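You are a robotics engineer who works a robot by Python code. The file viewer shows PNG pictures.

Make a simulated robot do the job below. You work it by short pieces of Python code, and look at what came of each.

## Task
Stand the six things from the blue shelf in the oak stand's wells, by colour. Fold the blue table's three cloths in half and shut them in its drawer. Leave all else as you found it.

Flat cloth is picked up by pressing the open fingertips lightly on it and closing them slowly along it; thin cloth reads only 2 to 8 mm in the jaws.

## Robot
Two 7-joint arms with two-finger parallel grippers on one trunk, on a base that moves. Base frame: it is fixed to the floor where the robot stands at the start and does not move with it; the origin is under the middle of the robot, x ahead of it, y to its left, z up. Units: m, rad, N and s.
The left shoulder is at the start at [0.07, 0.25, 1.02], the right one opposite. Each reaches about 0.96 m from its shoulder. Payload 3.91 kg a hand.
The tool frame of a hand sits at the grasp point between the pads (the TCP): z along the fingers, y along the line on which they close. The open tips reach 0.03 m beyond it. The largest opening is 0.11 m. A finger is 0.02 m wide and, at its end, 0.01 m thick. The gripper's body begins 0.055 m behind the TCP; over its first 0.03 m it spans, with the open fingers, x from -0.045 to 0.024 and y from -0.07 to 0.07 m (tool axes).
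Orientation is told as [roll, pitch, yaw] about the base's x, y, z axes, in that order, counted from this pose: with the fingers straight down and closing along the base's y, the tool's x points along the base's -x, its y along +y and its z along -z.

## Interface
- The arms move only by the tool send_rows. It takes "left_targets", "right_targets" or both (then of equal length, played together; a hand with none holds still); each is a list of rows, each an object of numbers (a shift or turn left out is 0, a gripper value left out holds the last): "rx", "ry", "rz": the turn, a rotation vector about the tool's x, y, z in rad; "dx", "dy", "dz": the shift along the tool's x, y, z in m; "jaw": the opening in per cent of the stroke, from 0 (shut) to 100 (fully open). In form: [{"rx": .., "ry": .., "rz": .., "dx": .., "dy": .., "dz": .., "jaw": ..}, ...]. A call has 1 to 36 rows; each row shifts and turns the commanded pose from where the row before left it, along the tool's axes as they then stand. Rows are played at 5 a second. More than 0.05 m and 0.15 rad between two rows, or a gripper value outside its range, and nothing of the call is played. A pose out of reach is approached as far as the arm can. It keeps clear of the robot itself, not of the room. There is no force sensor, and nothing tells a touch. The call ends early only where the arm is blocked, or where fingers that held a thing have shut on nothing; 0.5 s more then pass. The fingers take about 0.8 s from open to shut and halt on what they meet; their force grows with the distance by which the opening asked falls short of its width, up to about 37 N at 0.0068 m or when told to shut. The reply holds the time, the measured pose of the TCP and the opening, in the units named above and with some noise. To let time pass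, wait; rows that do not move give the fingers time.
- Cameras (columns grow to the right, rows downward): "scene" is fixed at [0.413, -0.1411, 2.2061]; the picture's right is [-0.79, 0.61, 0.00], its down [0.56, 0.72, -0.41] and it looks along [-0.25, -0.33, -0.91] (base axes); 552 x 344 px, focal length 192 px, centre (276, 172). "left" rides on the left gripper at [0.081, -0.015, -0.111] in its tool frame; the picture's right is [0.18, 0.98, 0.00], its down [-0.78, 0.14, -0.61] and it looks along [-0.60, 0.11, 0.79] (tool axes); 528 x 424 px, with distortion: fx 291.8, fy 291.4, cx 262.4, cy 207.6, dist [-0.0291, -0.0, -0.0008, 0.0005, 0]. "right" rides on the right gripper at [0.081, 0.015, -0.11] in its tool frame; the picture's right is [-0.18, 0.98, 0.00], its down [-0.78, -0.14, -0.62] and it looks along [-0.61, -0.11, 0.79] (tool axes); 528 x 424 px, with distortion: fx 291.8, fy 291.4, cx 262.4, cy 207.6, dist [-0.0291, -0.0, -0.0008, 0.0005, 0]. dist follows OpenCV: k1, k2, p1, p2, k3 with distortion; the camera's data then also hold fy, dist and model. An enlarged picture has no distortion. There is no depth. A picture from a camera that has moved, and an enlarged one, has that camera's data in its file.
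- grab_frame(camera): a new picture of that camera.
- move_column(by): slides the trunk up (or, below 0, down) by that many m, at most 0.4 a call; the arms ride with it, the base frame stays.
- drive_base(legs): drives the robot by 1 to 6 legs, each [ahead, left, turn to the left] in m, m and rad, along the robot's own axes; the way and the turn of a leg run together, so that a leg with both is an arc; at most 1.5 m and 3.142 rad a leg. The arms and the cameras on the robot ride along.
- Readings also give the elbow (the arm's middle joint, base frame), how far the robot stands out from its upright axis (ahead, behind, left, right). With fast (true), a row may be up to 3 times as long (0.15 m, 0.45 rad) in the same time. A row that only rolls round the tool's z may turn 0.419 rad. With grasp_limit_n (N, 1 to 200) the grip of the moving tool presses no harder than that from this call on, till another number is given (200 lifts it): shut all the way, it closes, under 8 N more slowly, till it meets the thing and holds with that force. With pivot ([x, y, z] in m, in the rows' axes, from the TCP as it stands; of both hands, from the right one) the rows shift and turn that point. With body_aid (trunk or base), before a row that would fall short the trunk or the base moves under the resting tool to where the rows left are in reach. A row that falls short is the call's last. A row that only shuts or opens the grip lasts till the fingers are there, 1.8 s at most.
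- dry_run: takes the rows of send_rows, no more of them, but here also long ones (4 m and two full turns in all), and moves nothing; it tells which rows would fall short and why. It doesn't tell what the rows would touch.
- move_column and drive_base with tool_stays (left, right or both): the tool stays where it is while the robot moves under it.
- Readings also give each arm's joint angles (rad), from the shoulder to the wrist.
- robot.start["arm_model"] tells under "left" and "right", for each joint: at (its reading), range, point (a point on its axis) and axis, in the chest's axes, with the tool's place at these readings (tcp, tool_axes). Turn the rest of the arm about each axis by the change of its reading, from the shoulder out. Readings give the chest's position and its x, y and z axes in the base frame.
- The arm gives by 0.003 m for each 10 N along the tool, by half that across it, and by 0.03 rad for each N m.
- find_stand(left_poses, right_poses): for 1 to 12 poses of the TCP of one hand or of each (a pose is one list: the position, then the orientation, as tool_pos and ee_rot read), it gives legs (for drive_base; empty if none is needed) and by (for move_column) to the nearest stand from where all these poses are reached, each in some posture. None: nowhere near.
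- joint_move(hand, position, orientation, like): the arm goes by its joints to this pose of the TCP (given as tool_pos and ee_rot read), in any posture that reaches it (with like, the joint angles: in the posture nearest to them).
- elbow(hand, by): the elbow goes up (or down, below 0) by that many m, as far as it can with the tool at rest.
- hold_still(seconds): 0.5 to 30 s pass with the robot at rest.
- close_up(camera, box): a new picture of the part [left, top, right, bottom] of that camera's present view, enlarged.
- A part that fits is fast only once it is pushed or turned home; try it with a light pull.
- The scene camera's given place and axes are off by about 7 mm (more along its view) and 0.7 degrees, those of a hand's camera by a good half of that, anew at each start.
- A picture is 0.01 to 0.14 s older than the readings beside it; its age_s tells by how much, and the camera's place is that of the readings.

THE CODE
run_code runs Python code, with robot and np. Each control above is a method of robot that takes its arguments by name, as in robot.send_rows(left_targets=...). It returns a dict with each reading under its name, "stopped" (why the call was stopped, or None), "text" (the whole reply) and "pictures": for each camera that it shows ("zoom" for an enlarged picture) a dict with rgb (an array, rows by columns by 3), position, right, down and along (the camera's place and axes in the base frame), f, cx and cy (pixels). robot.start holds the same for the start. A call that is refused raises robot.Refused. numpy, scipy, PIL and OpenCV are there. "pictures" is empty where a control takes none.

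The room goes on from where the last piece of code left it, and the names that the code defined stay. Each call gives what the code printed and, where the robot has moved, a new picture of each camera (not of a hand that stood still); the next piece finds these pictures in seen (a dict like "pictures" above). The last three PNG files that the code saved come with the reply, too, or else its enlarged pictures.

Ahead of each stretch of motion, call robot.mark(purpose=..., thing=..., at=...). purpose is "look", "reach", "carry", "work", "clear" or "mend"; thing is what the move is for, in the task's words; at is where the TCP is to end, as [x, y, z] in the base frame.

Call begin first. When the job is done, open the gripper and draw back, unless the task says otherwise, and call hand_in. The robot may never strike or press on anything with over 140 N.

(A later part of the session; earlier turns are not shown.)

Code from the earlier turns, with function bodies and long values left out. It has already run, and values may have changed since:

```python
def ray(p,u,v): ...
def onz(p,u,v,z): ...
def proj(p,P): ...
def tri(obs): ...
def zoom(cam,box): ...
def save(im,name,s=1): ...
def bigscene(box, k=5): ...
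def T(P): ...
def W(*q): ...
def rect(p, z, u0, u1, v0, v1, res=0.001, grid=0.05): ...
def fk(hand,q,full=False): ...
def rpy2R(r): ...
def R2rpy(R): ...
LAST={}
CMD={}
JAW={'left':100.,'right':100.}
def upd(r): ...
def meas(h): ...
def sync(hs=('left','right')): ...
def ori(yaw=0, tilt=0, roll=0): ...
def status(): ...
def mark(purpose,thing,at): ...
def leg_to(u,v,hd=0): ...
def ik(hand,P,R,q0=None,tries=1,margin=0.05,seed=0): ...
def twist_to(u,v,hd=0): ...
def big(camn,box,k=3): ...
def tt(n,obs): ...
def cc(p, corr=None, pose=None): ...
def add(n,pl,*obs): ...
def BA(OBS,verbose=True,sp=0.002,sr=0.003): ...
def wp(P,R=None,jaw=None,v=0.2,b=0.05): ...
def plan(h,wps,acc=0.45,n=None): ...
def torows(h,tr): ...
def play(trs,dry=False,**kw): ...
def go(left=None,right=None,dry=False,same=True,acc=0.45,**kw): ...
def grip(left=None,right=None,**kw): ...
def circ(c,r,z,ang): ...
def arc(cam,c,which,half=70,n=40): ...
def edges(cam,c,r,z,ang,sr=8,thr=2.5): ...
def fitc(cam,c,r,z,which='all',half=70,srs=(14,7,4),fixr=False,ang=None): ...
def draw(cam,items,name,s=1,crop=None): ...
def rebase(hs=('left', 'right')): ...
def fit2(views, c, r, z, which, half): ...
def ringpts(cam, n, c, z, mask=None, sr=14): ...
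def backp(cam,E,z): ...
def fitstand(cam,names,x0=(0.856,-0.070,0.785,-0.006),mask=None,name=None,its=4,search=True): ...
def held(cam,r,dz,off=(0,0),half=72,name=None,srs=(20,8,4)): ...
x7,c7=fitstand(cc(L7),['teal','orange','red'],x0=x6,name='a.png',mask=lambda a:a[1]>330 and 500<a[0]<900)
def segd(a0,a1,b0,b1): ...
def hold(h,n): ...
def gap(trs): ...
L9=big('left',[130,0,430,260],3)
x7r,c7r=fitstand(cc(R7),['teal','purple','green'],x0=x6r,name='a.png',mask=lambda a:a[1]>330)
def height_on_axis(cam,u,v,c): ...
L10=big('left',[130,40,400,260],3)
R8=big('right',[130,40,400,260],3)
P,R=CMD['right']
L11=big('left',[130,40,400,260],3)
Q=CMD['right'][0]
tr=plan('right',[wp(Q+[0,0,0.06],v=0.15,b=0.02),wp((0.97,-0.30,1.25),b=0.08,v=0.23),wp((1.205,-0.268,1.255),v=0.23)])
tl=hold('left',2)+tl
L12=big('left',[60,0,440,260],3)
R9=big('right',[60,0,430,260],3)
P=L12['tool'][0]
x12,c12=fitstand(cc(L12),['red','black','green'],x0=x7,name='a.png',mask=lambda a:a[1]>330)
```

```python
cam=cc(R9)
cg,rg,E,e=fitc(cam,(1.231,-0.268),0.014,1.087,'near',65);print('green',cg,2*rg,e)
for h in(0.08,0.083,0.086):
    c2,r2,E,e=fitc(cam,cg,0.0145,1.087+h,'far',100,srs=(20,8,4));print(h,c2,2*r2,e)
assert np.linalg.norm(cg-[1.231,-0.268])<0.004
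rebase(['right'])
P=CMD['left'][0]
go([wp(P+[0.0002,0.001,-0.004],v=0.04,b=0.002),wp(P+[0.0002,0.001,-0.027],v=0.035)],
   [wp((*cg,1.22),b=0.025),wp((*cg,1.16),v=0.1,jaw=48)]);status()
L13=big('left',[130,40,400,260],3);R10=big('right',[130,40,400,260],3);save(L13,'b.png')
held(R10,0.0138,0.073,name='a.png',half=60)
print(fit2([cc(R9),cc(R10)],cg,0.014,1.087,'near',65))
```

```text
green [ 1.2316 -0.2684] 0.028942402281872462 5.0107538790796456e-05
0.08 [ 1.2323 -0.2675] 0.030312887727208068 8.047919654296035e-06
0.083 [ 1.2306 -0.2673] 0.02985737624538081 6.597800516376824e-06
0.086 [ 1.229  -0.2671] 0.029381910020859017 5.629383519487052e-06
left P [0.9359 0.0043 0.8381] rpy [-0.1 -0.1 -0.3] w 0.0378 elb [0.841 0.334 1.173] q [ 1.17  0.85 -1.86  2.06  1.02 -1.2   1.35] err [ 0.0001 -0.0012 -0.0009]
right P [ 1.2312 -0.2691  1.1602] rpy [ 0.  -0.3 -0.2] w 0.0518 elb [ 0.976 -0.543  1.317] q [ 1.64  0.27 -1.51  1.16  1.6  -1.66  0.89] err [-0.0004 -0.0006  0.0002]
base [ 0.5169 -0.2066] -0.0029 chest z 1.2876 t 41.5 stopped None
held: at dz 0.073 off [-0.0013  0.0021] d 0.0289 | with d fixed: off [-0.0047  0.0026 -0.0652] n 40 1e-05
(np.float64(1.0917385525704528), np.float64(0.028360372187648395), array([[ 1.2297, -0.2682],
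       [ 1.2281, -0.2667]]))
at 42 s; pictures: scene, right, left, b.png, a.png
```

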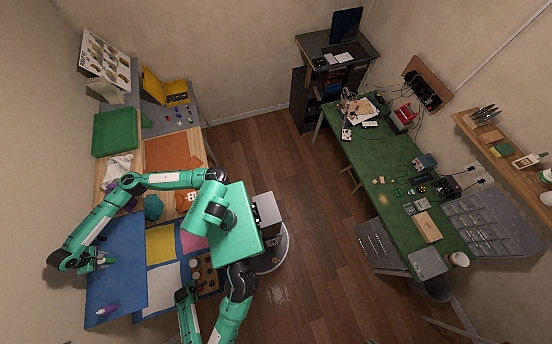

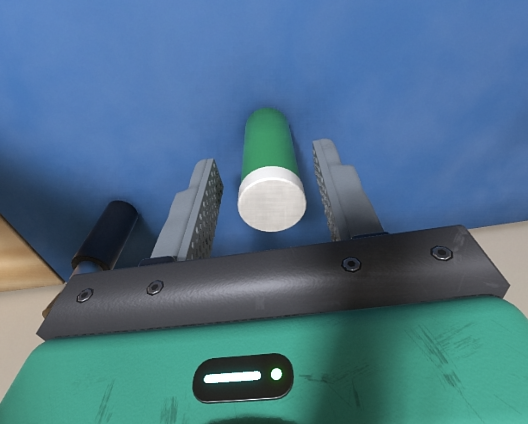

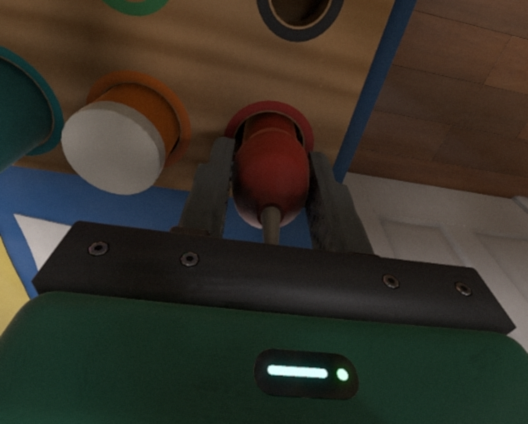

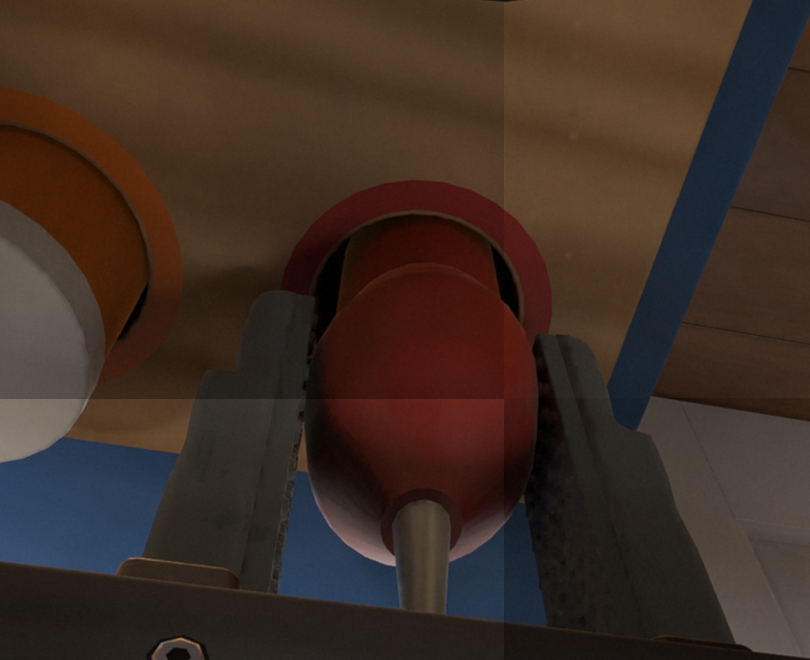

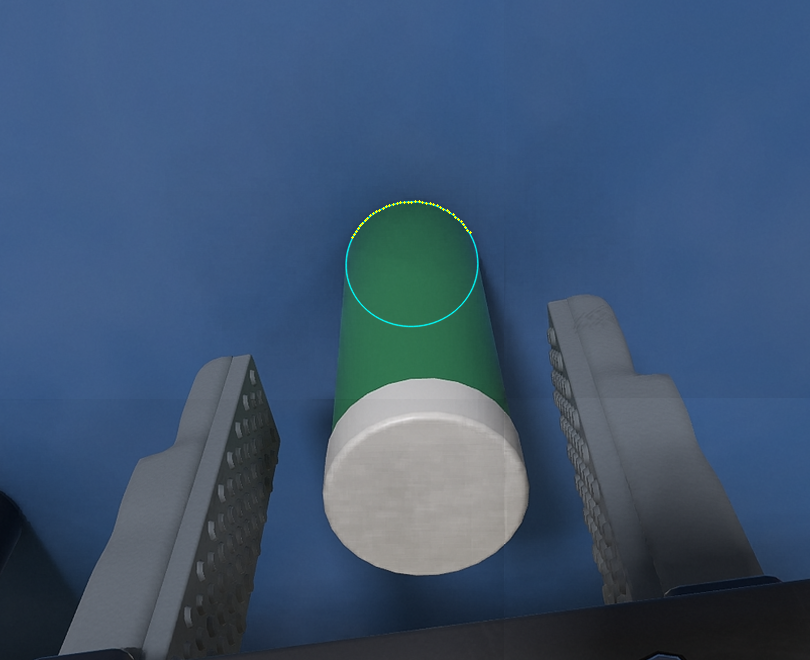

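```python
P,R=CMD['left'];Q,R2_=CMD['right']
play({'left':[(P+[0,0,-0.0015],R,JAW['left'])],'right':[(Q+[-0.001,0.0017,0],R2_,JAW['right'])]})
mark('reach','green thing',CMD['right'][0])
grip(56,0,grasp_limit_n=12);status()
R11=big('right',[130,40,400,260],3);held(R11,0.014,0.071,name='a.png',half=60)
P=R11['tool'][0];c1,r1,E,e=fitc(cc(R11),P[:2],0.0148,P[2]+0.010,'far',70,srs=(20,8,4));print('lid',c1-P[:2],2*r1,e)
print('lid2',fit2([cc(R9),cc(R10)],cg,0.0148,1.17,'far',100))
```

```text
left P [0.9361 0.0043 0.8364] rpy [-0.1  0.  -0.2] w 0.0619 elb [0.841 0.334 1.172] q [ 1.16  0.85 -1.86  2.05  1.02 -1.2   1.35] err [ 0.0003 -0.0012 -0.0011]
right P [ 1.2306 -0.2678  1.1599] rpy [-0.3  0.1 -0.2] w 0.0288 elb [ 0.977 -0.54   1.317] q [ 1.64  0.26 -1.51  1.15  1.6  -1.67  0.89] err [-0.     -0.0011 -0.0001]
base [ 0.5169 -0.2066] -0.0029 chest z 1.2876 t 44.6 stopped None
held: at dz 0.071 off [-0.0014 -0.0001] d 0.0286 | with d fixed: off [-0.003   0.0002 -0.0674] n 40 5e-05
lid [-0.0013  0.0001] 0.02980451721010617 4.025929136515852e-05
lid2 (np.float64(1.1682975135751026), np.float64(0.030116696043511075), array([[ 1.2316, -0.2674],
       [ 1.2305, -0.2662]]))
at 45 s; pictures: scene, right, left, a.png
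```

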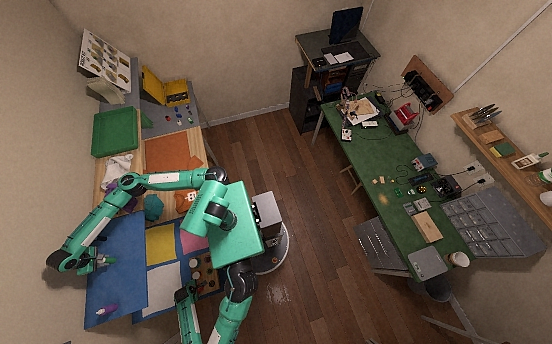

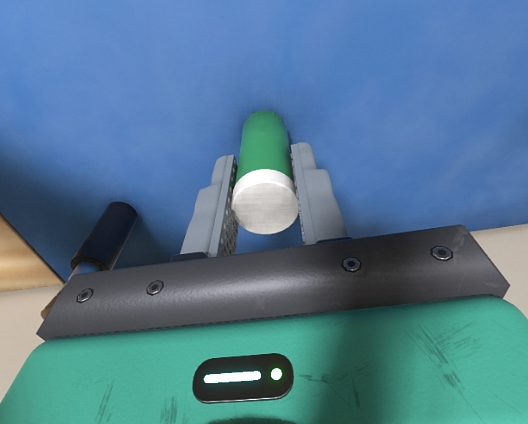

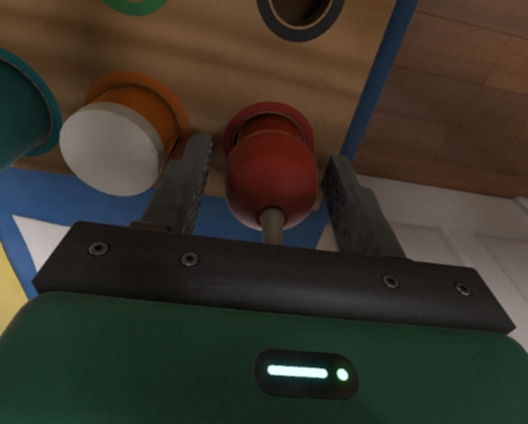

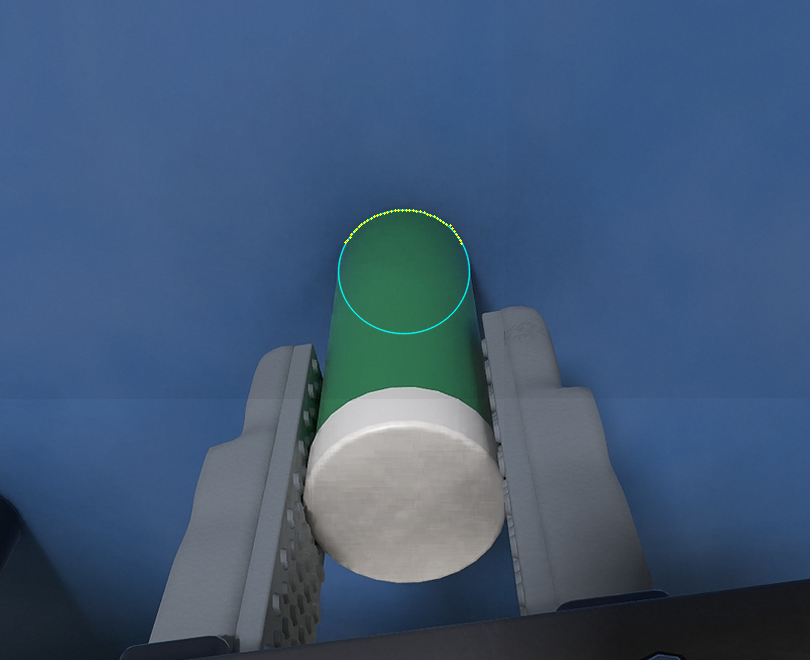

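```python
P=CMD['left'][0];Q=CMD['right'][0]
tl=plan('left',[wp(P+[0,0,0.09],v=0.17,b=0.015),wp((0.97,0.02,1.26),b=0.08,v=0.23),wp((1.205,-0.047,1.26),v=0.23,jaw=55)])
tr=hold('right',2)+plan('right',[wp(Q+[0,0,0.03],v=0.12,b=0.02),wp((0.93,-0.26,1.19),b=0.08),wp((0.8527,-0.0733,0.95),b=0.04),wp((0.8527,-0.0733,0.8643),v=0.1)])
print(gap({'left':tl,'right':tr}));r=play({'left':tl,'right':tr},dry=True)
if 'every row is in reach' in r['text'] and gap({'left':tl,'right':tr}).min()>0.17:
    mark('carry','green thing',[0.8527,-0.0733,0.837])
    play({'left':tl,'right':tr});status()
    L14=big('left',[130,0,430,260],3);R12=big('right',[40,0,500,260],3);save(L14,'c.png')
    P=R12['tool'][0]
    x12r,c12r=fitstand(cc(R12),['purple','black','green'],x0=x7r,name='a.png',mask=lambda a:a[1]>370 and 500<a[0]<850)
    print('well rel',c12r['green']-P[:2],x12r[2]-P[2]);held(R12,0.0142,0.0715,off=(-0.0012,0),name='b.png',half=60,srs=(5,3))
```

```text
[0.41 0.4  0.4  0.4  0.37 0.34 0.32 0.3  0.29 0.28 0.27 0.26 0.26 0.26 0.28 0.31 0.33 0.34 0.35 0.36 0.36 0.37 0.37 0.38 0.38]
25 rows; dry: every row is in reach
left P [ 1.2047 -0.0468  1.2594] rpy [-0.1 -0.2 -0.1] w 0.0619 elb [0.943 0.209 1.371] q [ 1.79  0.47 -1.5   1.29  1.71 -1.78  0.84] err [-0.0003  0.0002 -0.0006]
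right P [ 0.8523 -0.0747  0.8637] rpy [0.  0.  0.2] w 0.0288 elb [ 0.96  -0.417  1.148] q [ 1.23 -0.05 -1.92  1.78  1.15 -1.34  1.94] err [-0.0004 -0.0014 -0.0006]
base [ 0.5169 -0.2066] -0.0029 chest z 1.288 t 50.1 stopped None
stand [ 0.8535 -0.0735  0.7859 -0.0008] med 0.00011 {'purple': 72, 'black': 72, 'green': 31}
well rel [0.0013 0.0012] -0.07776396756555848
held: at dz 0.0715 off [-0.0004 -0.0007] d 0.0301 | with d fixed: off [-0.0049  0.0002 -0.0614] n 33 7e-05
at 50 s; pictures: scene, right, left, c.png, a.png, b.png
```

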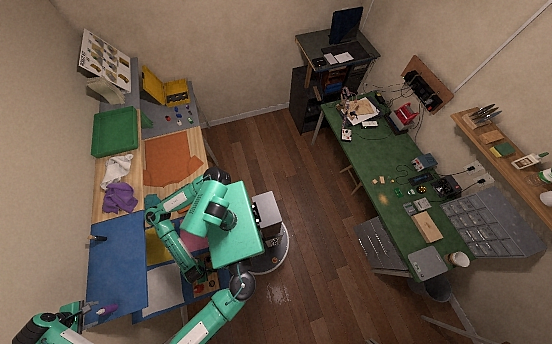

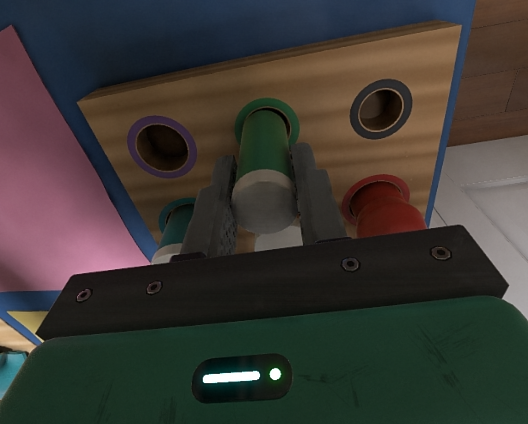

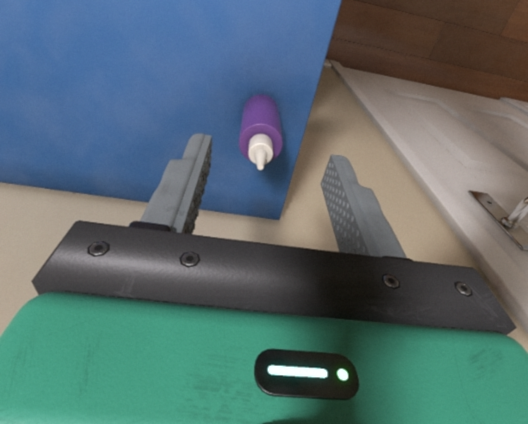

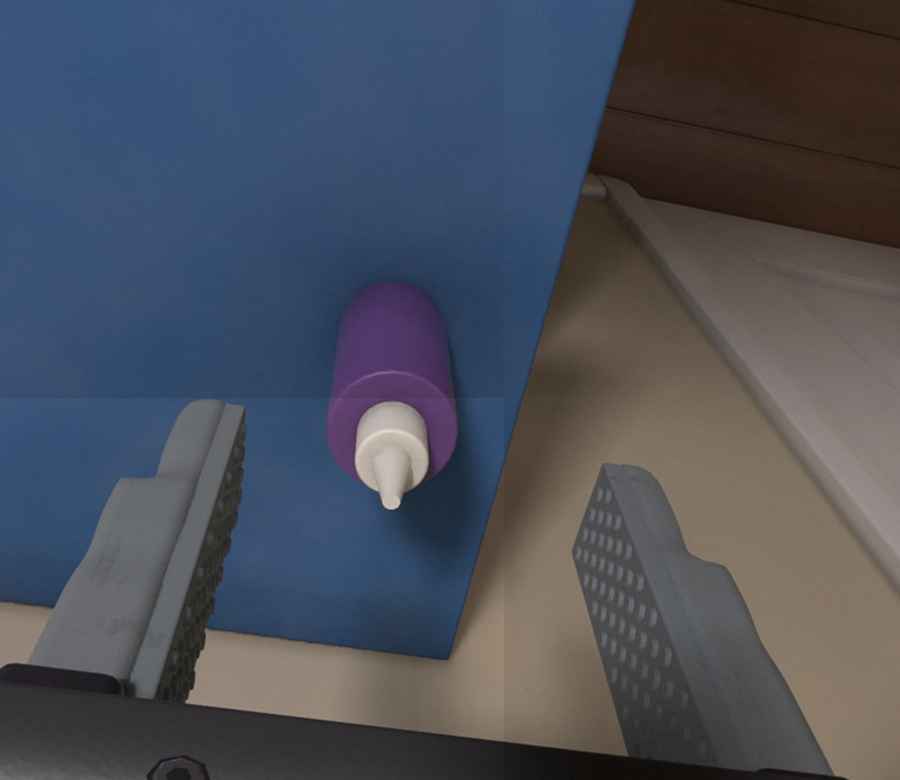

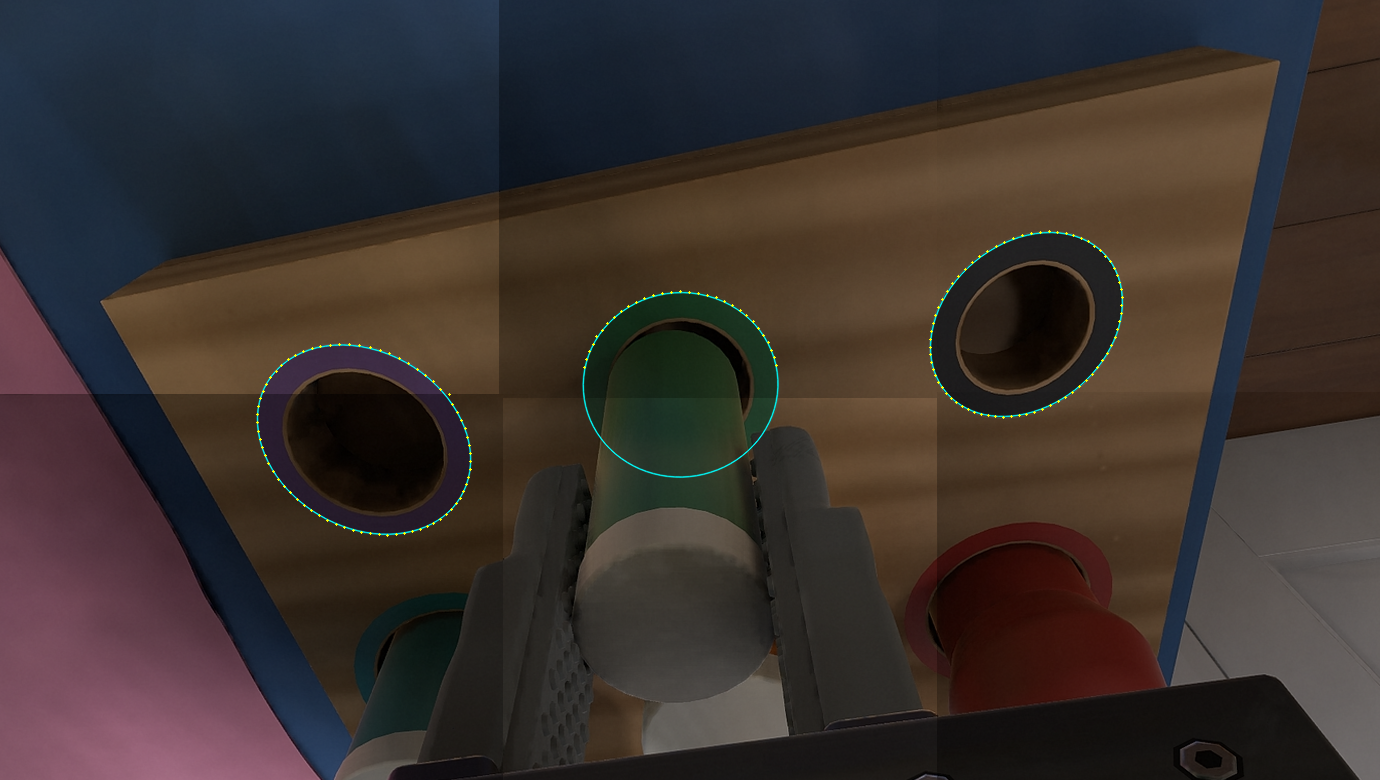

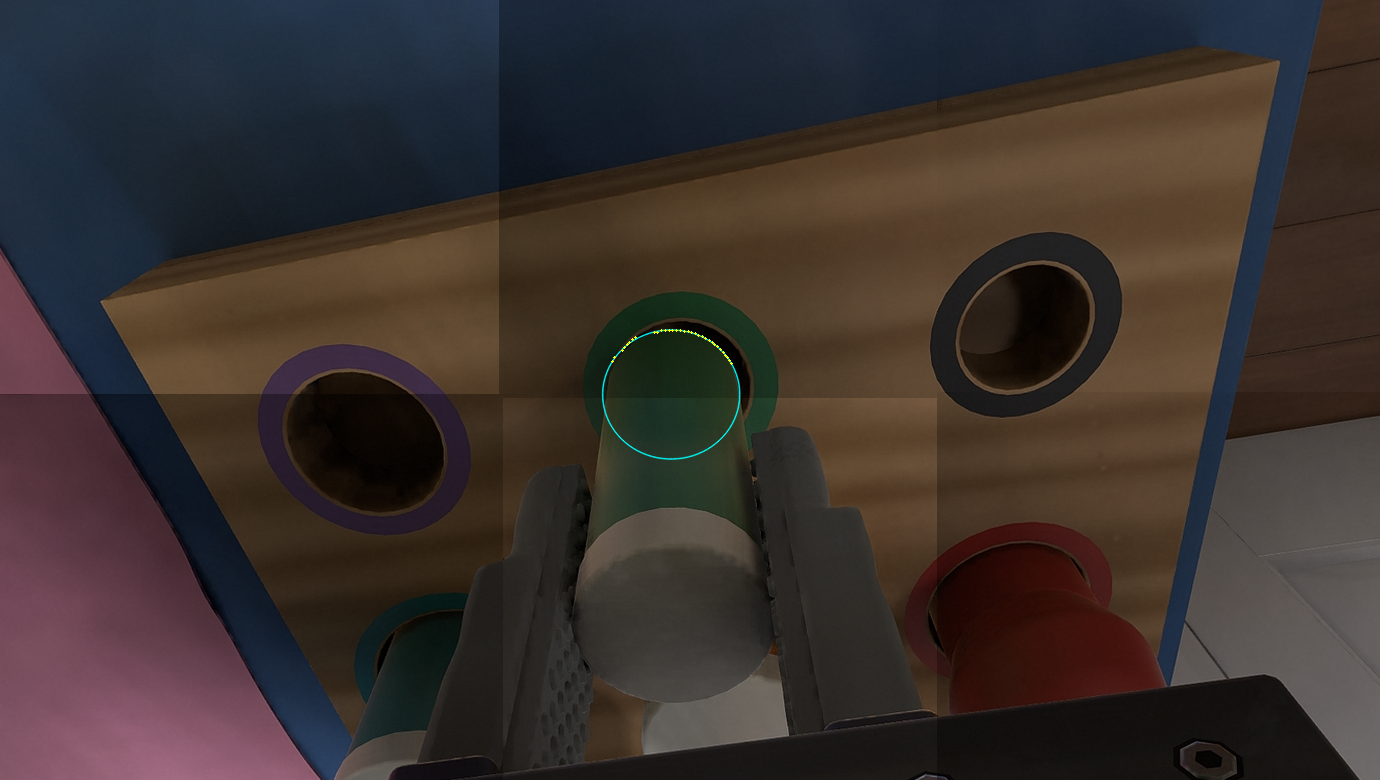

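```python
cam=cc(L14)
cp,rp,E,e=fitc(cam,(1.2296,-0.0474),0.017,1.091,'near',60,srs=(10,5,3));print('purple',cp,2*rp,e)
for h in(0.063,0.066,0.069):
    c2,r2,E,e=fitc(cam,cp,0.017,1.091+h,'near',80,srs=(12,6,3));print(h,c2,2*r2,e)
assert np.linalg.norm(cp-[1.2296,-0.0474])<0.004
rebase(['left'])
Q=CMD['right'][0]
go([wp((*cp,1.225),b=0.025),wp((*cp,1.157),v=0.1,jaw=52)],
   [wp(Q+[0.0022,0.0015,-0.002],v=0.03,b=0.001),wp(Q+[0.0022,0.0015,-0.0255],v=0.03)]);status()
L15=big('left',[130,40,400,260],3);R13=big('right',[130,40,400,260],3);save(R13,'b.png')
held(L15,0.0168,0.066,name='a.png',half=60)
print(fit2([cc(L14),cc(L15)],cp,0.017,1.091,'near',60))
```

```text
purple [ 1.2291 -0.048 ] 0.03400060281415237 5.54522955964129e-06
0.063 [ 1.2326 -0.0474] 0.035245855805032734 4.953130275875406e-06
0.066 [ 1.2311 -0.0477] 0.03477998905516699 1.533719907683903e-05
0.069 [ 1.2297 -0.0479] 0.03427294951534375 2.3705959402368915e-05
left P [ 1.229  -0.0491  1.1573] rpy [-0.1 -0.1 -0.2] w 0.0591 elb [0.955 0.203 1.321] q [ 1.66  0.45 -1.56  1.26  1.63 -1.64  0.8 ] err [-0.0001 -0.0011  0.0003]
right P [ 0.8543 -0.0734  0.8401] rpy [0.  0.  0.2] w 0.0288 elb [ 0.954 -0.415  1.134] q [ 1.19 -0.05 -1.94  1.74  1.12 -1.32  1.91] err [-0.0006 -0.0016  0.0013]
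base [ 0.5169 -0.2066] -0.0029 chest z 1.2883 t 52.0 stopped None
held: at dz 0.066 off [0.0014 0.0017] d 0.0343 | with d fixed: off [-0.0001  0.0014 -0.0625] n 40 4e-05
(np.float64(1.0974535422235259), np.float64(0.03316822600164147), array([[ 1.2267, -0.0484],
       [ 1.2278, -0.048 ]]))
at 52 s; pictures: scene, right, left, b.png, a.png
```

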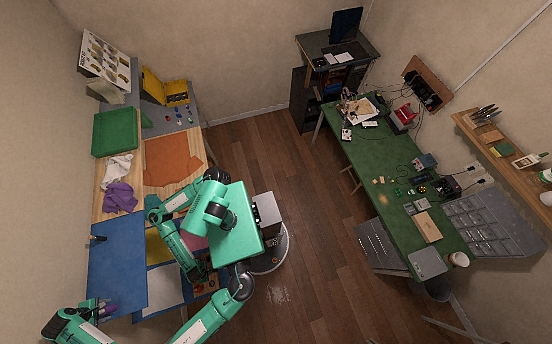

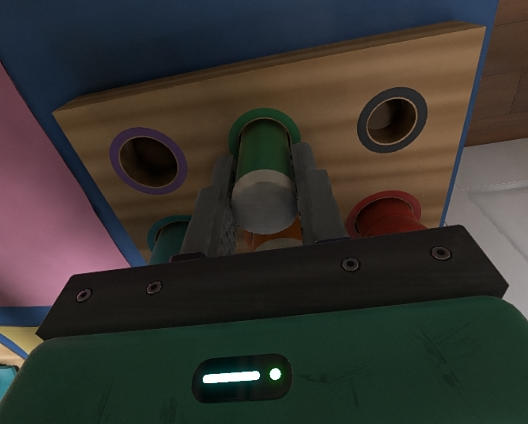

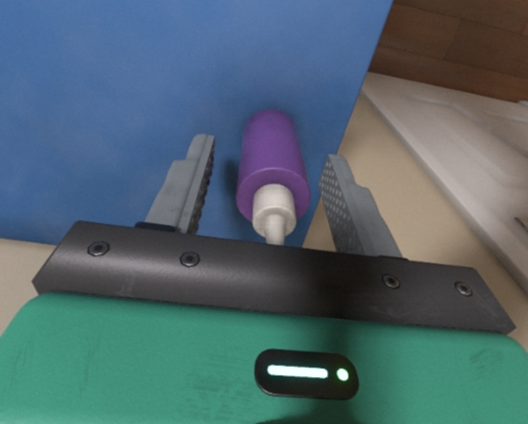

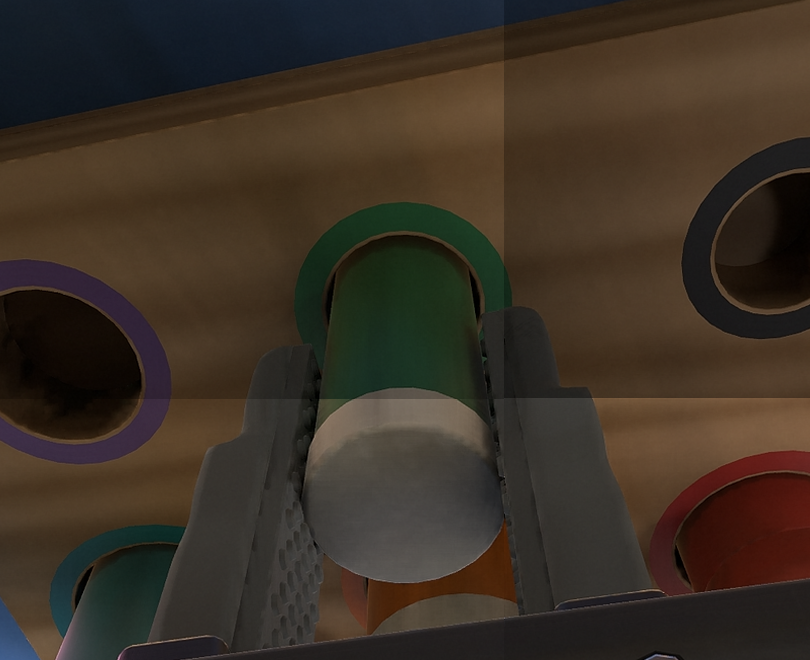

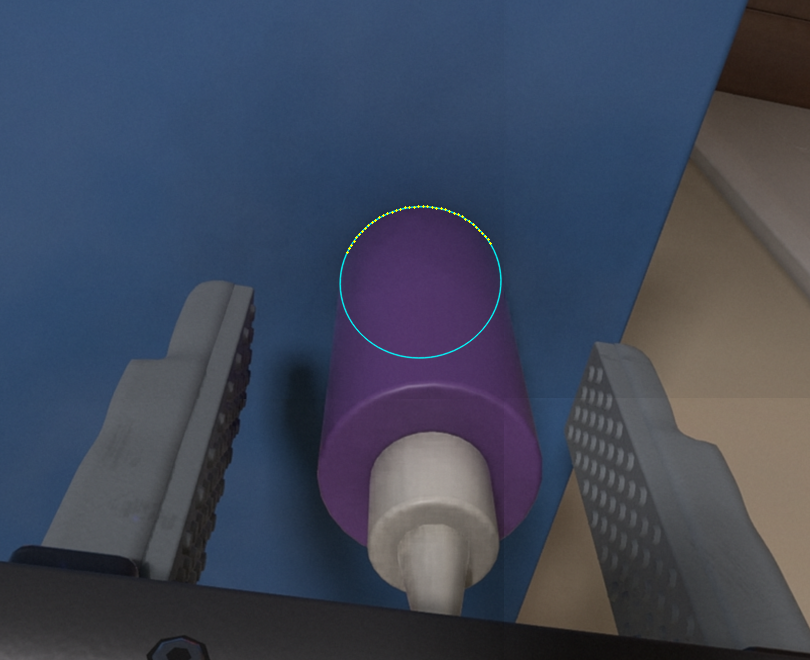

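```python
P,R=CMD['left'];Q,R2_=CMD['right']
play({'left':[(P+[0,0.0012,0],R,JAW['left'])],'right':[(Q+[0,0,0.001],R2_,JAW['right'])]})
mark('reach','purple thing',CMD['left'][0])
grip(0,40,grasp_limit_n=5);status()
L16=big('left',[130,40,400,260],3);held(L16,0.0168,0.0645,name='a.png',half=60)
```

```text
left P [ 1.2296 -0.0472  1.1575] rpy [-0.4  0.  -0.2] w 0.0336 elb [0.953 0.205 1.32 ] q [ 1.66  0.46 -1.55  1.26  1.63 -1.64  0.8 ] err [ 0.0005 -0.0004  0.0005]
right P [ 0.854  -0.0727  0.8391] rpy [-0.1 -0.  -0.2] w 0.044 elb [ 0.954 -0.414  1.133] q [ 1.19 -0.05 -1.94  1.74  1.12 -1.32  1.92] err [-0.0009 -0.0009 -0.0007]
base [ 0.5169 -0.2066] -0.0029 chest z 1.2881 t 55.0 stopped None
held: at dz 0.0645 off [-0.  0.] d 0.0339 | with d fixed: off [-0.0007 -0.0001 -0.0629] n 40 5e-05
at 55 s; pictures: scene, right, left, a.png
```

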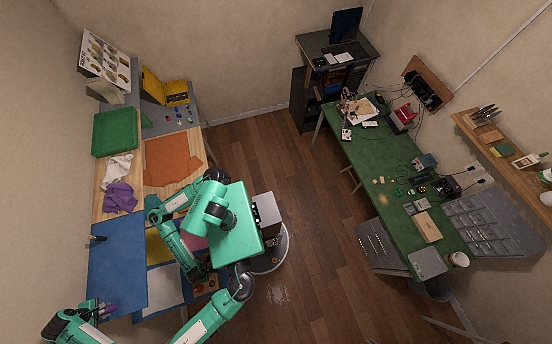

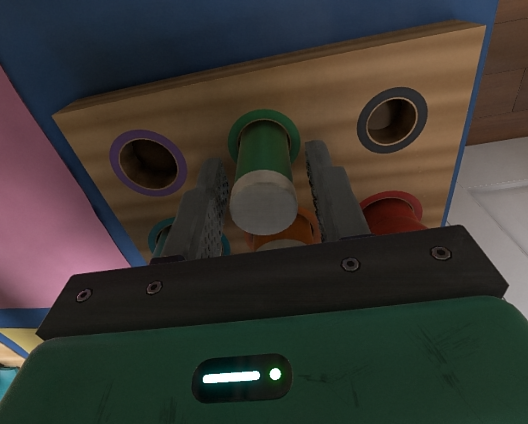

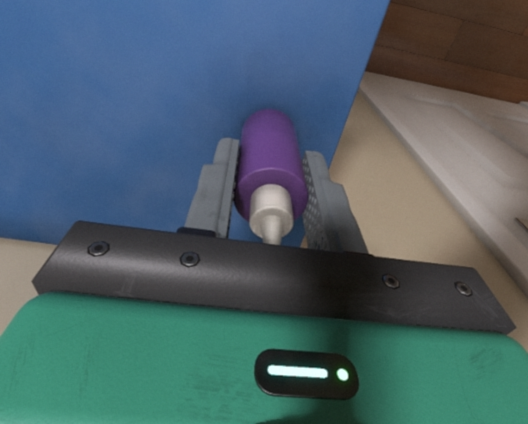

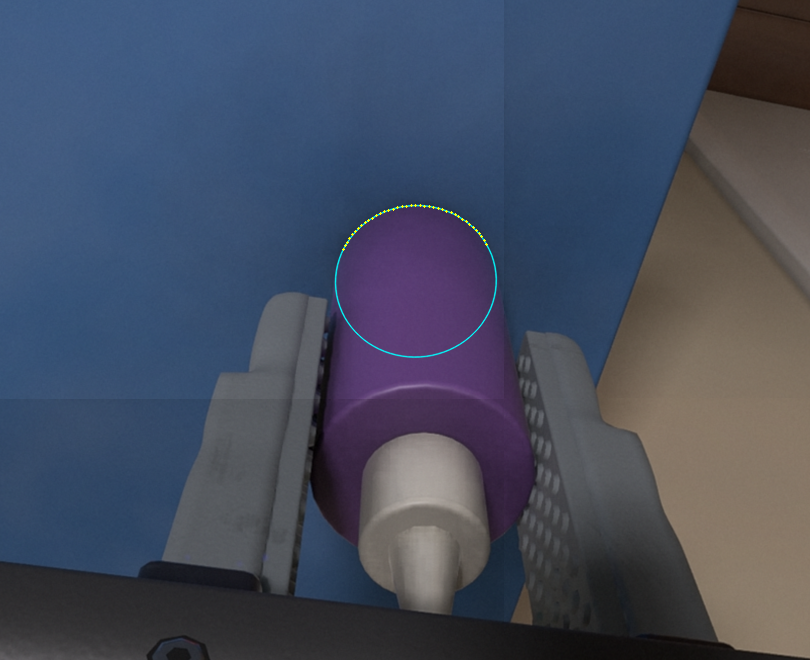

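```python
P=CMD['left'][0];Q=CMD['right'][0]
tl=hold('left',3)+plan('left',[wp(P+[0,0,0.03],v=0.12,b=0.02),wp((0.93,-0.06,1.19),b=0.08),wp((0.8586,-0.1454,0.95),b=0.04),wp((0.8586,-0.1454,0.86),v=0.1)])
tr=plan('right',[wp(Q+[0,0,0.08],v=0.17,b=0.015),wp((0.96,-0.38,1.25),b=0.08,v=0.23),wp((1.25,-0.397,1.26),v=0.23,jaw=50)])
print(gap({'left':tl,'right':tr}));r=play({'left':tl,'right':tr},dry=True)
if 'every row is in reach' in r['text'] and gap({'left':tl,'right':tr}).min()>0.17:
    mark('carry','purple thing',[0.8586,-0.1454,0.834])
    play({'left':tl,'right':tr});status()
    L17=big('left',[40,0,500,260],3);R14=big('right',[130,0,430,260],3);save(R14,'c.png')
    P=L17['tool'][0]
    x17,c17=fitstand(cc(L17),['purple','green'],x0=x7,name='a.png',mask=lambda a:(a[1]>370 and a[0]<850) or (a[0]>850 and a[1]>430))
    print('well rel',c17['purple']-P[:2],x17[2]-P[2]);held(L17,0.0168,0.0645,name='b.png',half=60,srs=(5,3))
```

```text
[0.38 0.38 0.37 0.37 0.36 0.33 0.29 0.27 0.25 0.25 0.26 0.28 0.29 0.31 0.32 0.34 0.36 0.39 0.43 0.46 0.47 0.48 0.48 0.49 0.49]
25 rows; dry: every row is in reach
left P [ 0.8595 -0.1466  0.8603] rpy [ 0.1 -0.2 -0.3] w 0.0336 elb [0.929 0.202 1.152] q [ 1.21  0.45 -1.95  2.14  0.98 -1.33  1.83] err [ 0.0009 -0.0012  0.0003]
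right P [ 1.2492 -0.3981  1.2599] rpy [-0.2  0.1 -0.1] w 0.0538 elb [ 0.95  -0.606  1.366] q [ 1.77  0.44 -1.48  1.09  1.65 -1.81  0.67] err [-0.0008 -0.0011 -0.0001]
base [ 0.5169 -0.2066] -0.0029 chest z 1.2893 t 61.0 stopped None
stand [ 0.8594 -0.0694  0.7876 -0.0065] med 3e-05 {'purple': 33, 'green': 33}
well rel [-0.0006  0.0017] -0.07267750296528219
held: at dz 0.0645 off [0.0007 0.0006] d 0.0342 | with d fixed: off [-0.0006  0.0003 -0.0615] n 40 1e-05
at 61 s; pictures: scene, right, left, c.png, a.png, b.png
```

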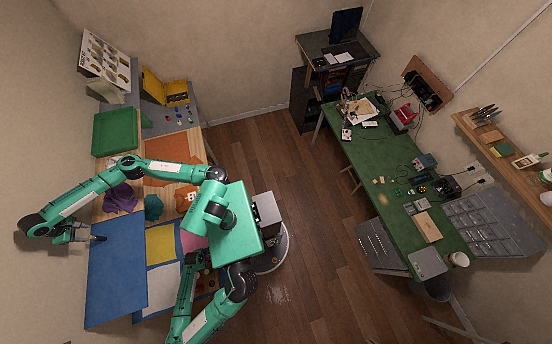

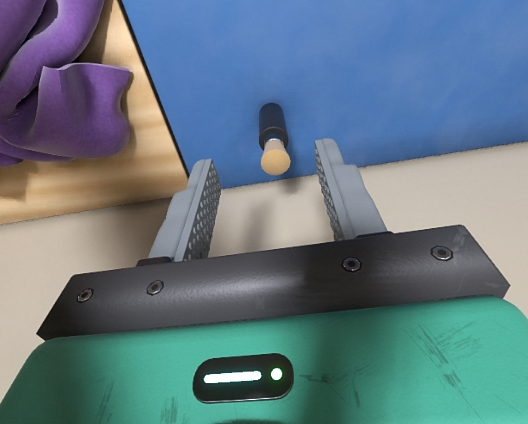

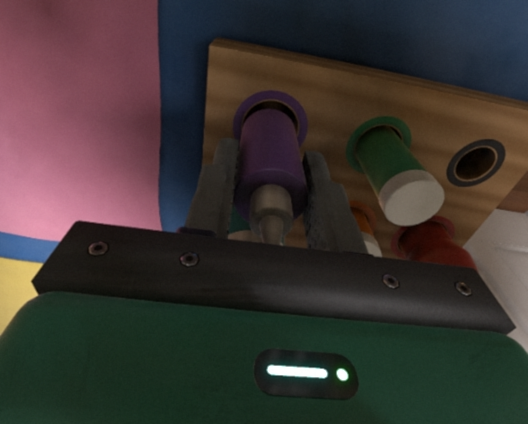

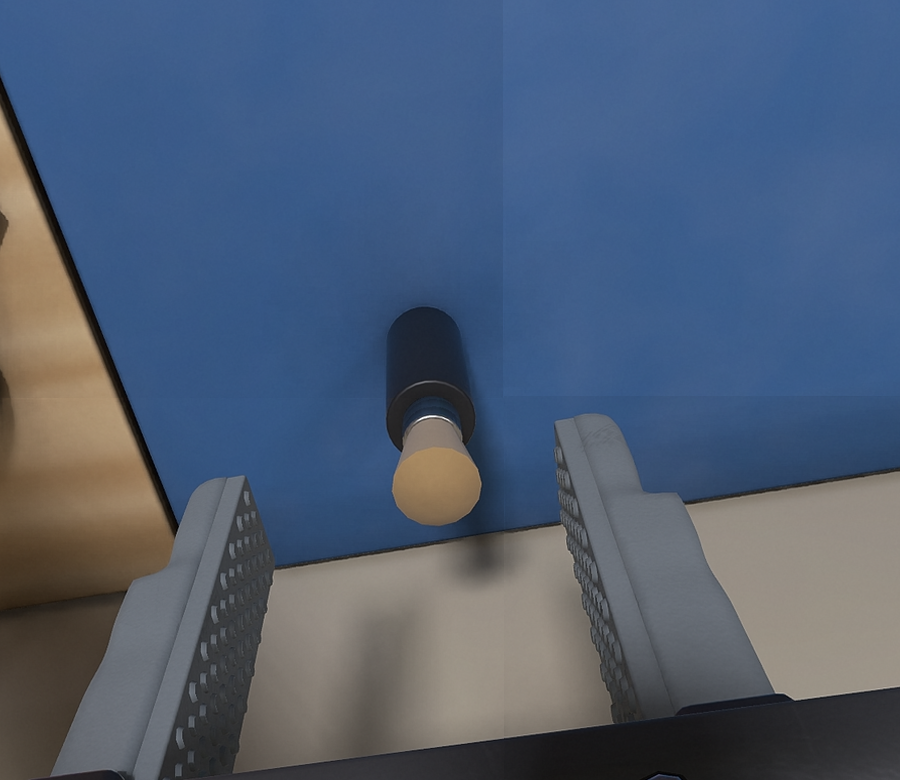

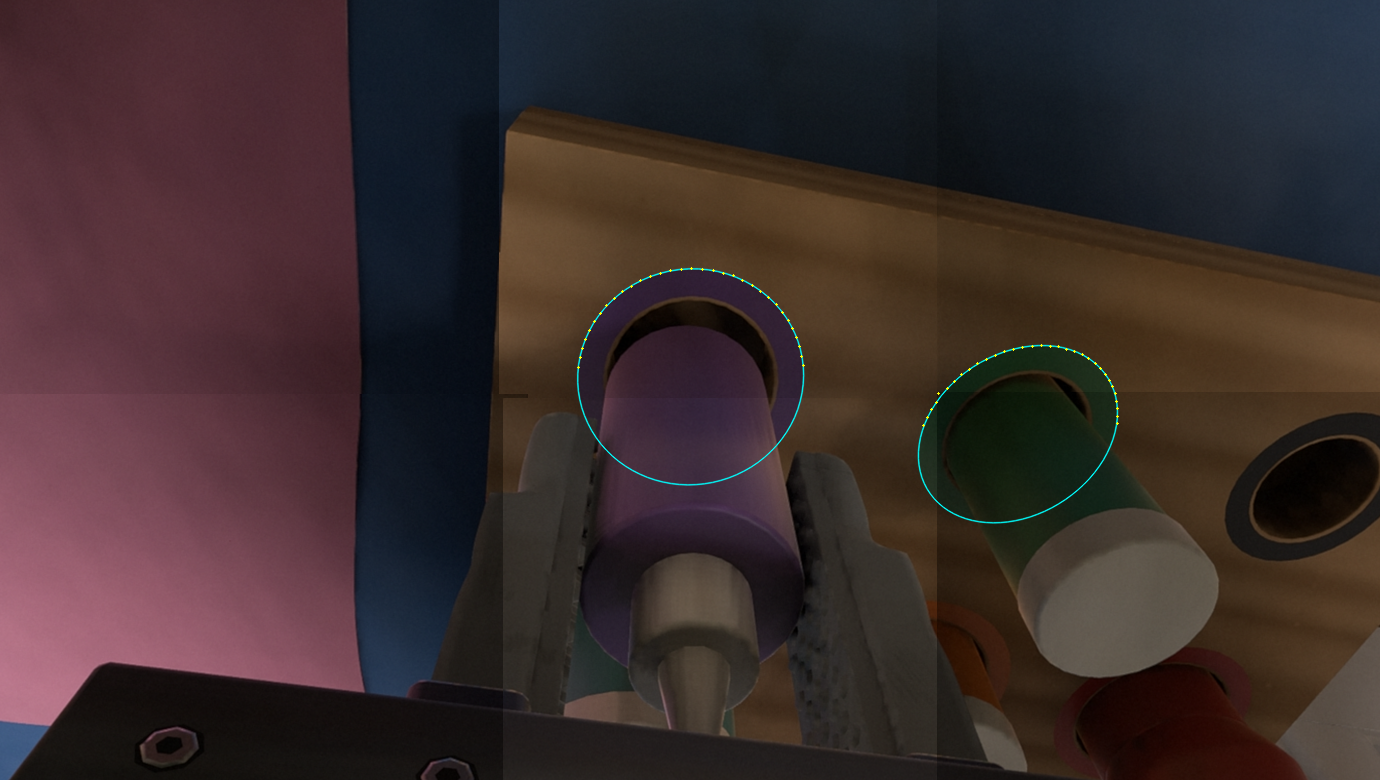

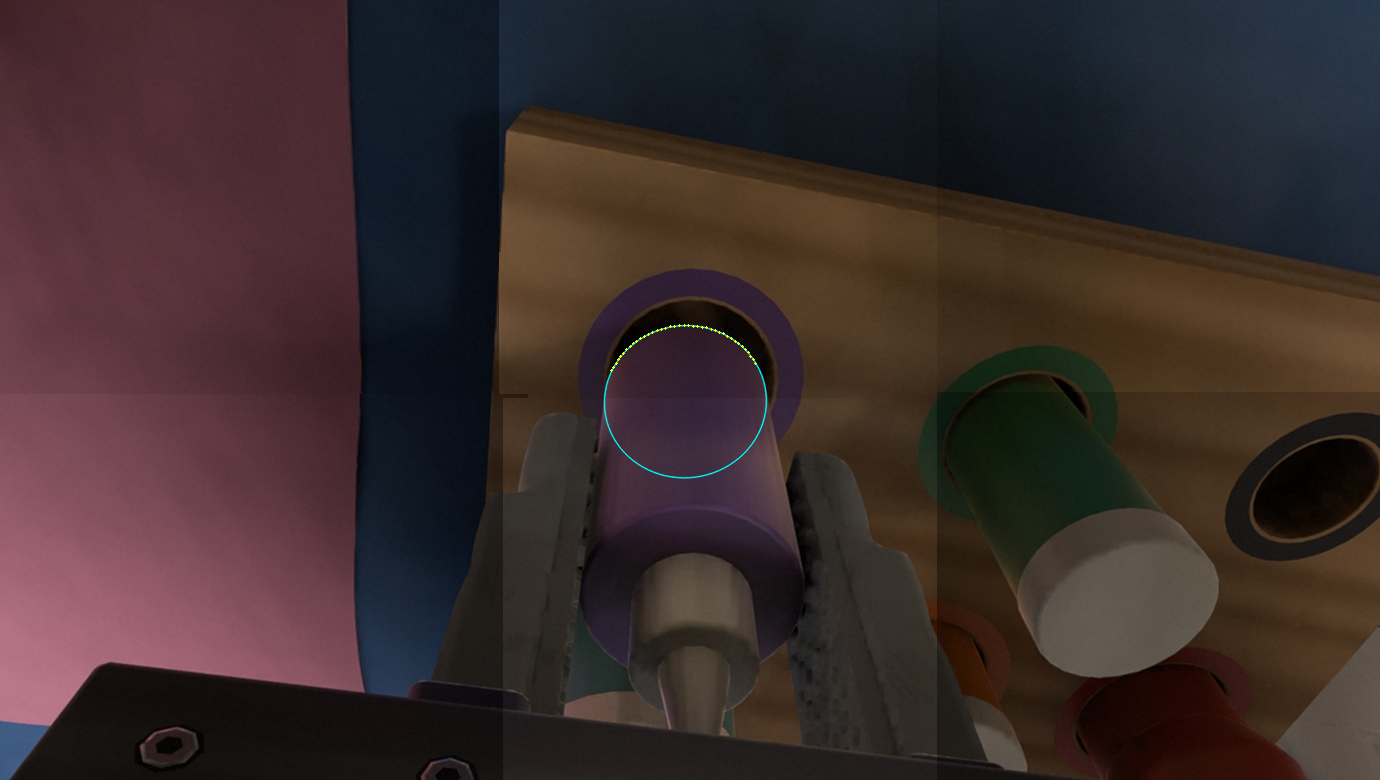

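```python
cam=cc(R14)
cb,rb,E,e=fitc(cam,(1.279,-0.397),0.012,1.089,'near',60,srs=(10,5,3));print('black',cb,2*rb,e)
print('shoulder',height_on_axis(cam,431,420,cb),'top',height_on_axis(cam,436,486,cb))
assert np.linalg.norm(cb-[1.279,-0.397])<0.005
rebase(['right'])
P=CMD['left'][0]
go([wp(P+[-0.001,0.0012,-0.003],v=0.035,b=0.001),wp(P+[-0.001,0.0012,-0.027],v=0.035)],
   [wp((cb[0],cb[1]+0.001,1.228),b=0.02),wp((cb[0],cb[1]+0.001,1.148),v=0.1,jaw=44)]);status()
L18=big('left',[130,40,400,260],3);R15=big('right',[130,40,400,260],3);save(L18,'b.png')
held(R15,0.012,0.059,name='a.png',half=60)
print(fit2([cc(R14),cc(R15)],cb,0.012,1.089,'near',60))
```

```text
black [ 1.276  -0.3971] 0.024580788856611642 9.486498421822434e-06
shoulder [ 1.2761 -0.3962  1.1444] top [ 1.2761 -0.3958  1.1808]
left P [ 0.8589 -0.1462  0.8327] rpy [ 0.1 -0.2 -0.3] w 0.0336 elb [0.924 0.2   1.136] q [ 1.17  0.44 -1.97  2.09  0.94 -1.3   1.81] err [ 0.0013 -0.002  -0.0003]
right P [ 1.2757 -0.3964  1.148 ] rpy [-0.1 -0.1  0.2] w 0.0479 elb [ 0.959 -0.597  1.311] q [ 1.63  0.41 -1.53  1.04  1.58 -1.65  0.63] err [-0.0003 -0.0003  0.    ]
base [ 0.5169 -0.2066] -0.0029 chest z 1.288 t 62.8 stopped None
held: at dz 0.059 off [-0.0012  0.0012] d 0.0246 | with d fixed: off [-0.003   0.0015 -0.0552] n 40 1e-05
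(np.float64(1.0866082528605434), np.float64(0.024848079278841983), array([[ 1.2769, -0.3972],
       [ 1.2756, -0.3954]]))
at 63 s; pictures: scene, right, left, b.png, a.png
```

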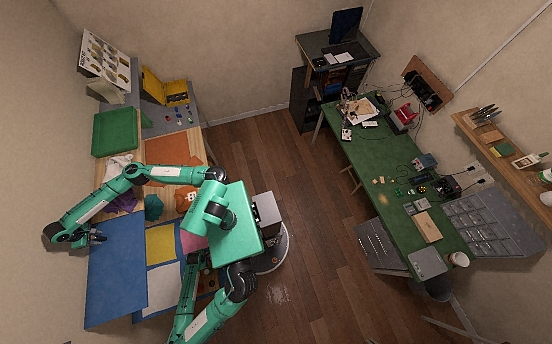

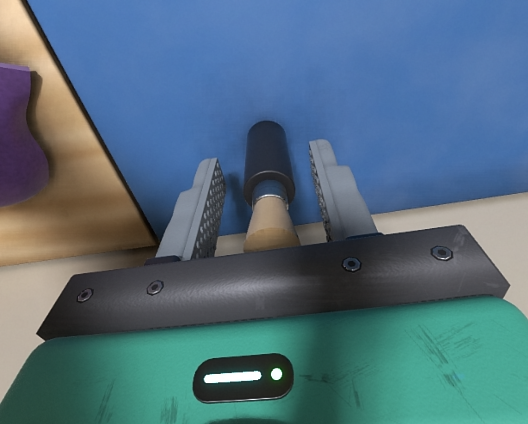

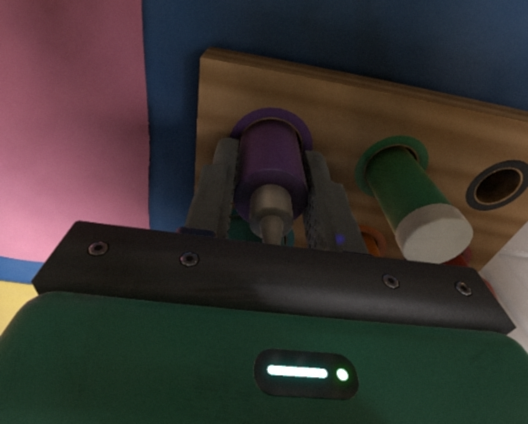

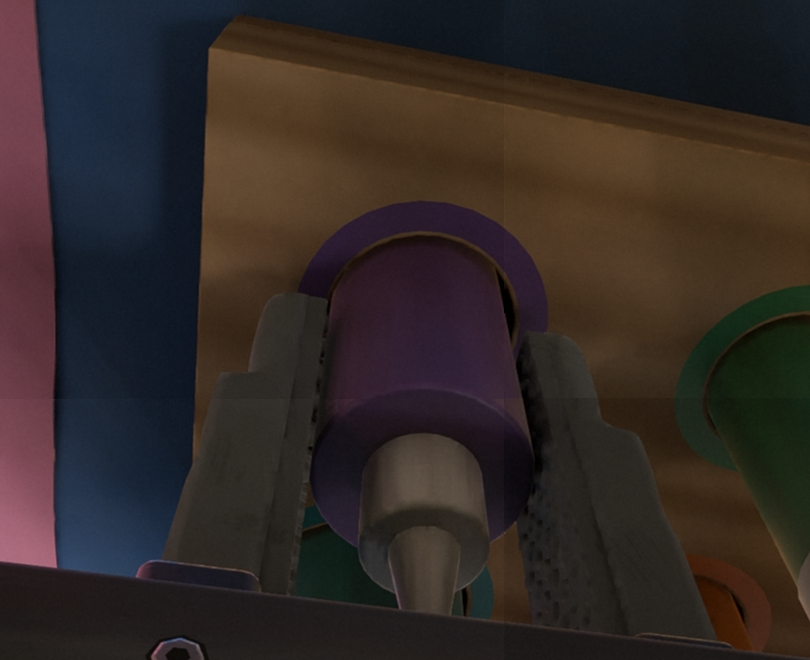

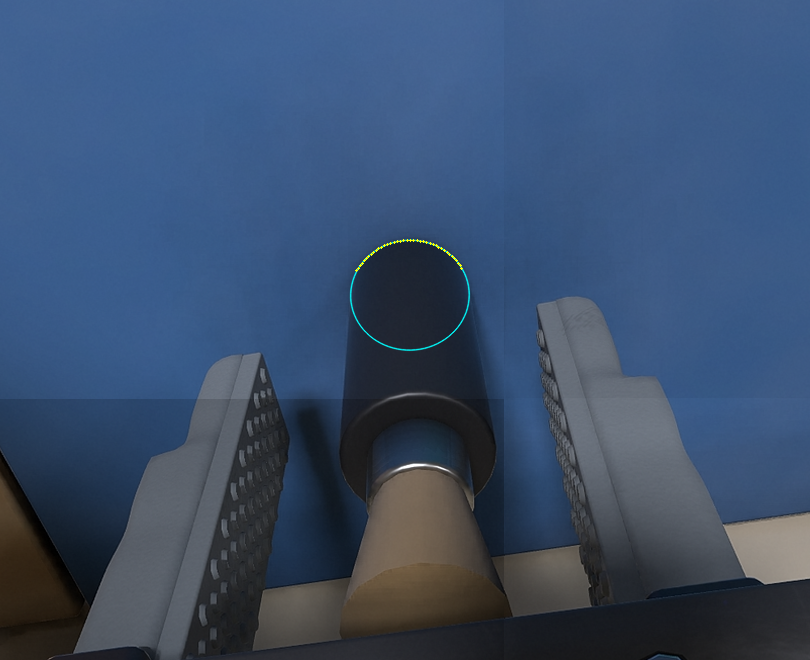

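```python
P,R=CMD['left'];Q,R2_=CMD['right']
play({'left':[(P+[0,0.0005,-0.001],R,JAW['left'])],'right':[(Q+[-0.0005,0.001,0],R2_,JAW['right'])]})
mark('reach','black thing (brush)',CMD['right'][0])
grip(45,0,grasp_limit_n=10);status()
R16=big('right',[130,40,400,260],3);held(R16,0.0123,0.059,name='a.png',half=60)
for h,y in(('left',-90),('right',90)):
    s=1 if h=='left' else -1
    for ch,p,t in (((0.2,-0.25,1.1),(0.887,-0.347+0.1*s,0.787),0),((0.2,-0.25,1.1),(0.58,-0.21+0.1*s,0.67),30),((0.45,-0.3,1.1),(1.18,-0.347+0.1*s,0.787),0),((0.15,-0.25,1.1),(0.70,-0.21,0.69),60),((0.15,-0.25,1.1),(0.42,-0.21,0.69),60)):
        q0=np.array(LAST[h+'_joint angles']);e,q=ik(h,np.array(p)-ch,ori(y,t),q0=[1.2,0.5,-1.6,1.6,1.2,-1.4,0],tries=1)
        print(h,p,t,round(e,4),q.round(2),(fk(h,q,True)[2][3]+ch).round(2))
```

```text
left P [ 0.8586 -0.1455  0.832 ] rpy [-0.3  0.  -0.2] w 0.0498 elb [0.922 0.203 1.135] q [ 1.16  0.45 -1.97  2.09  0.94 -1.29  1.81] err [ 0.001  -0.0018  0.    ]
right P [ 1.2756 -0.3955  1.1483] rpy [-0.1  0.   0.2] w 0.0244 elb [ 0.96  -0.596  1.311] q [ 1.63  0.41 -1.53  1.04  1.58 -1.65  0.63] err [ 0.0002 -0.0004  0.0003]
base [ 0.5169 -0.2066] -0.0029 chest z 1.288 t 65.3 stopped None
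held: at dz 0.059 off [-0.0013  0.0006] d 0.0245 | with d fixed: off [-0.0009  0.0005 -0.0599] n 40 1e-05
left (0.887, -0.24699999999999997, 0.787) 0 0.0 [ 1.34  0.15 -1.52  1.09  1.36 -1.49 -0.63] [0.66 0.04 1.01]
left (0.58, -0.10999999999999999, 0.67) 30 0.0 [ 0.98  0.71 -1.9   2.27  0.24 -1.48  0.23] [0.53 0.25 0.92]
left (1.18, -0.24699999999999997, 0.787) 0 0.0 [ 1.35  0.17 -1.5   0.95  1.37 -1.48 -0.79] [ 0.91 -0.    1.02]
left (0.7, -0.21, 0.69) 60 0.0 [ 1.12  0.38 -1.96  1.85 -0.07 -1.48  0.37] [0.55 0.13 0.93]
left (0.42, -0.21, 0.69) 60 0.0001 [ 0.49  0.39 -1.93  2.21 -0.72 -1.96  0.1 ] [0.39 0.14 0.76]
right (0.887, -0.44699999999999995, 0.787) 0 0.0 [ 1.33  0.55 -1.51  1.31  1.39 -1.46 -0.8 ] [ 0.61 -0.69  1.02]
right (0.58, -0.31, 0.67) 30 0.0 [ 1.02  0.47 -1.91  2.18  0.32 -1.58  0.32] [ 0.57 -0.66  0.9 ]
right (1.18, -0.44699999999999995, 0.787) 0 0.0 [ 1.34  0.36 -1.49  1.07  1.39 -1.47 -0.86] [ 0.89 -0.67  1.02]
right (0.7, -0.21, 0.69) 60 0.0 [ 1.14  0.17 -1.98  1.72  0.02 -1.52  0.41] [ 0.58 -0.55  0.93]
right (0.42, -0.21, 0.69) 60 0.0001 [ 0.42  0.2  -1.84  2.07 -0.72 -1.96  0.01] [ 0.37 -0.56  0.74]
at 65 s; pictures: scene, right, left, a.png
```

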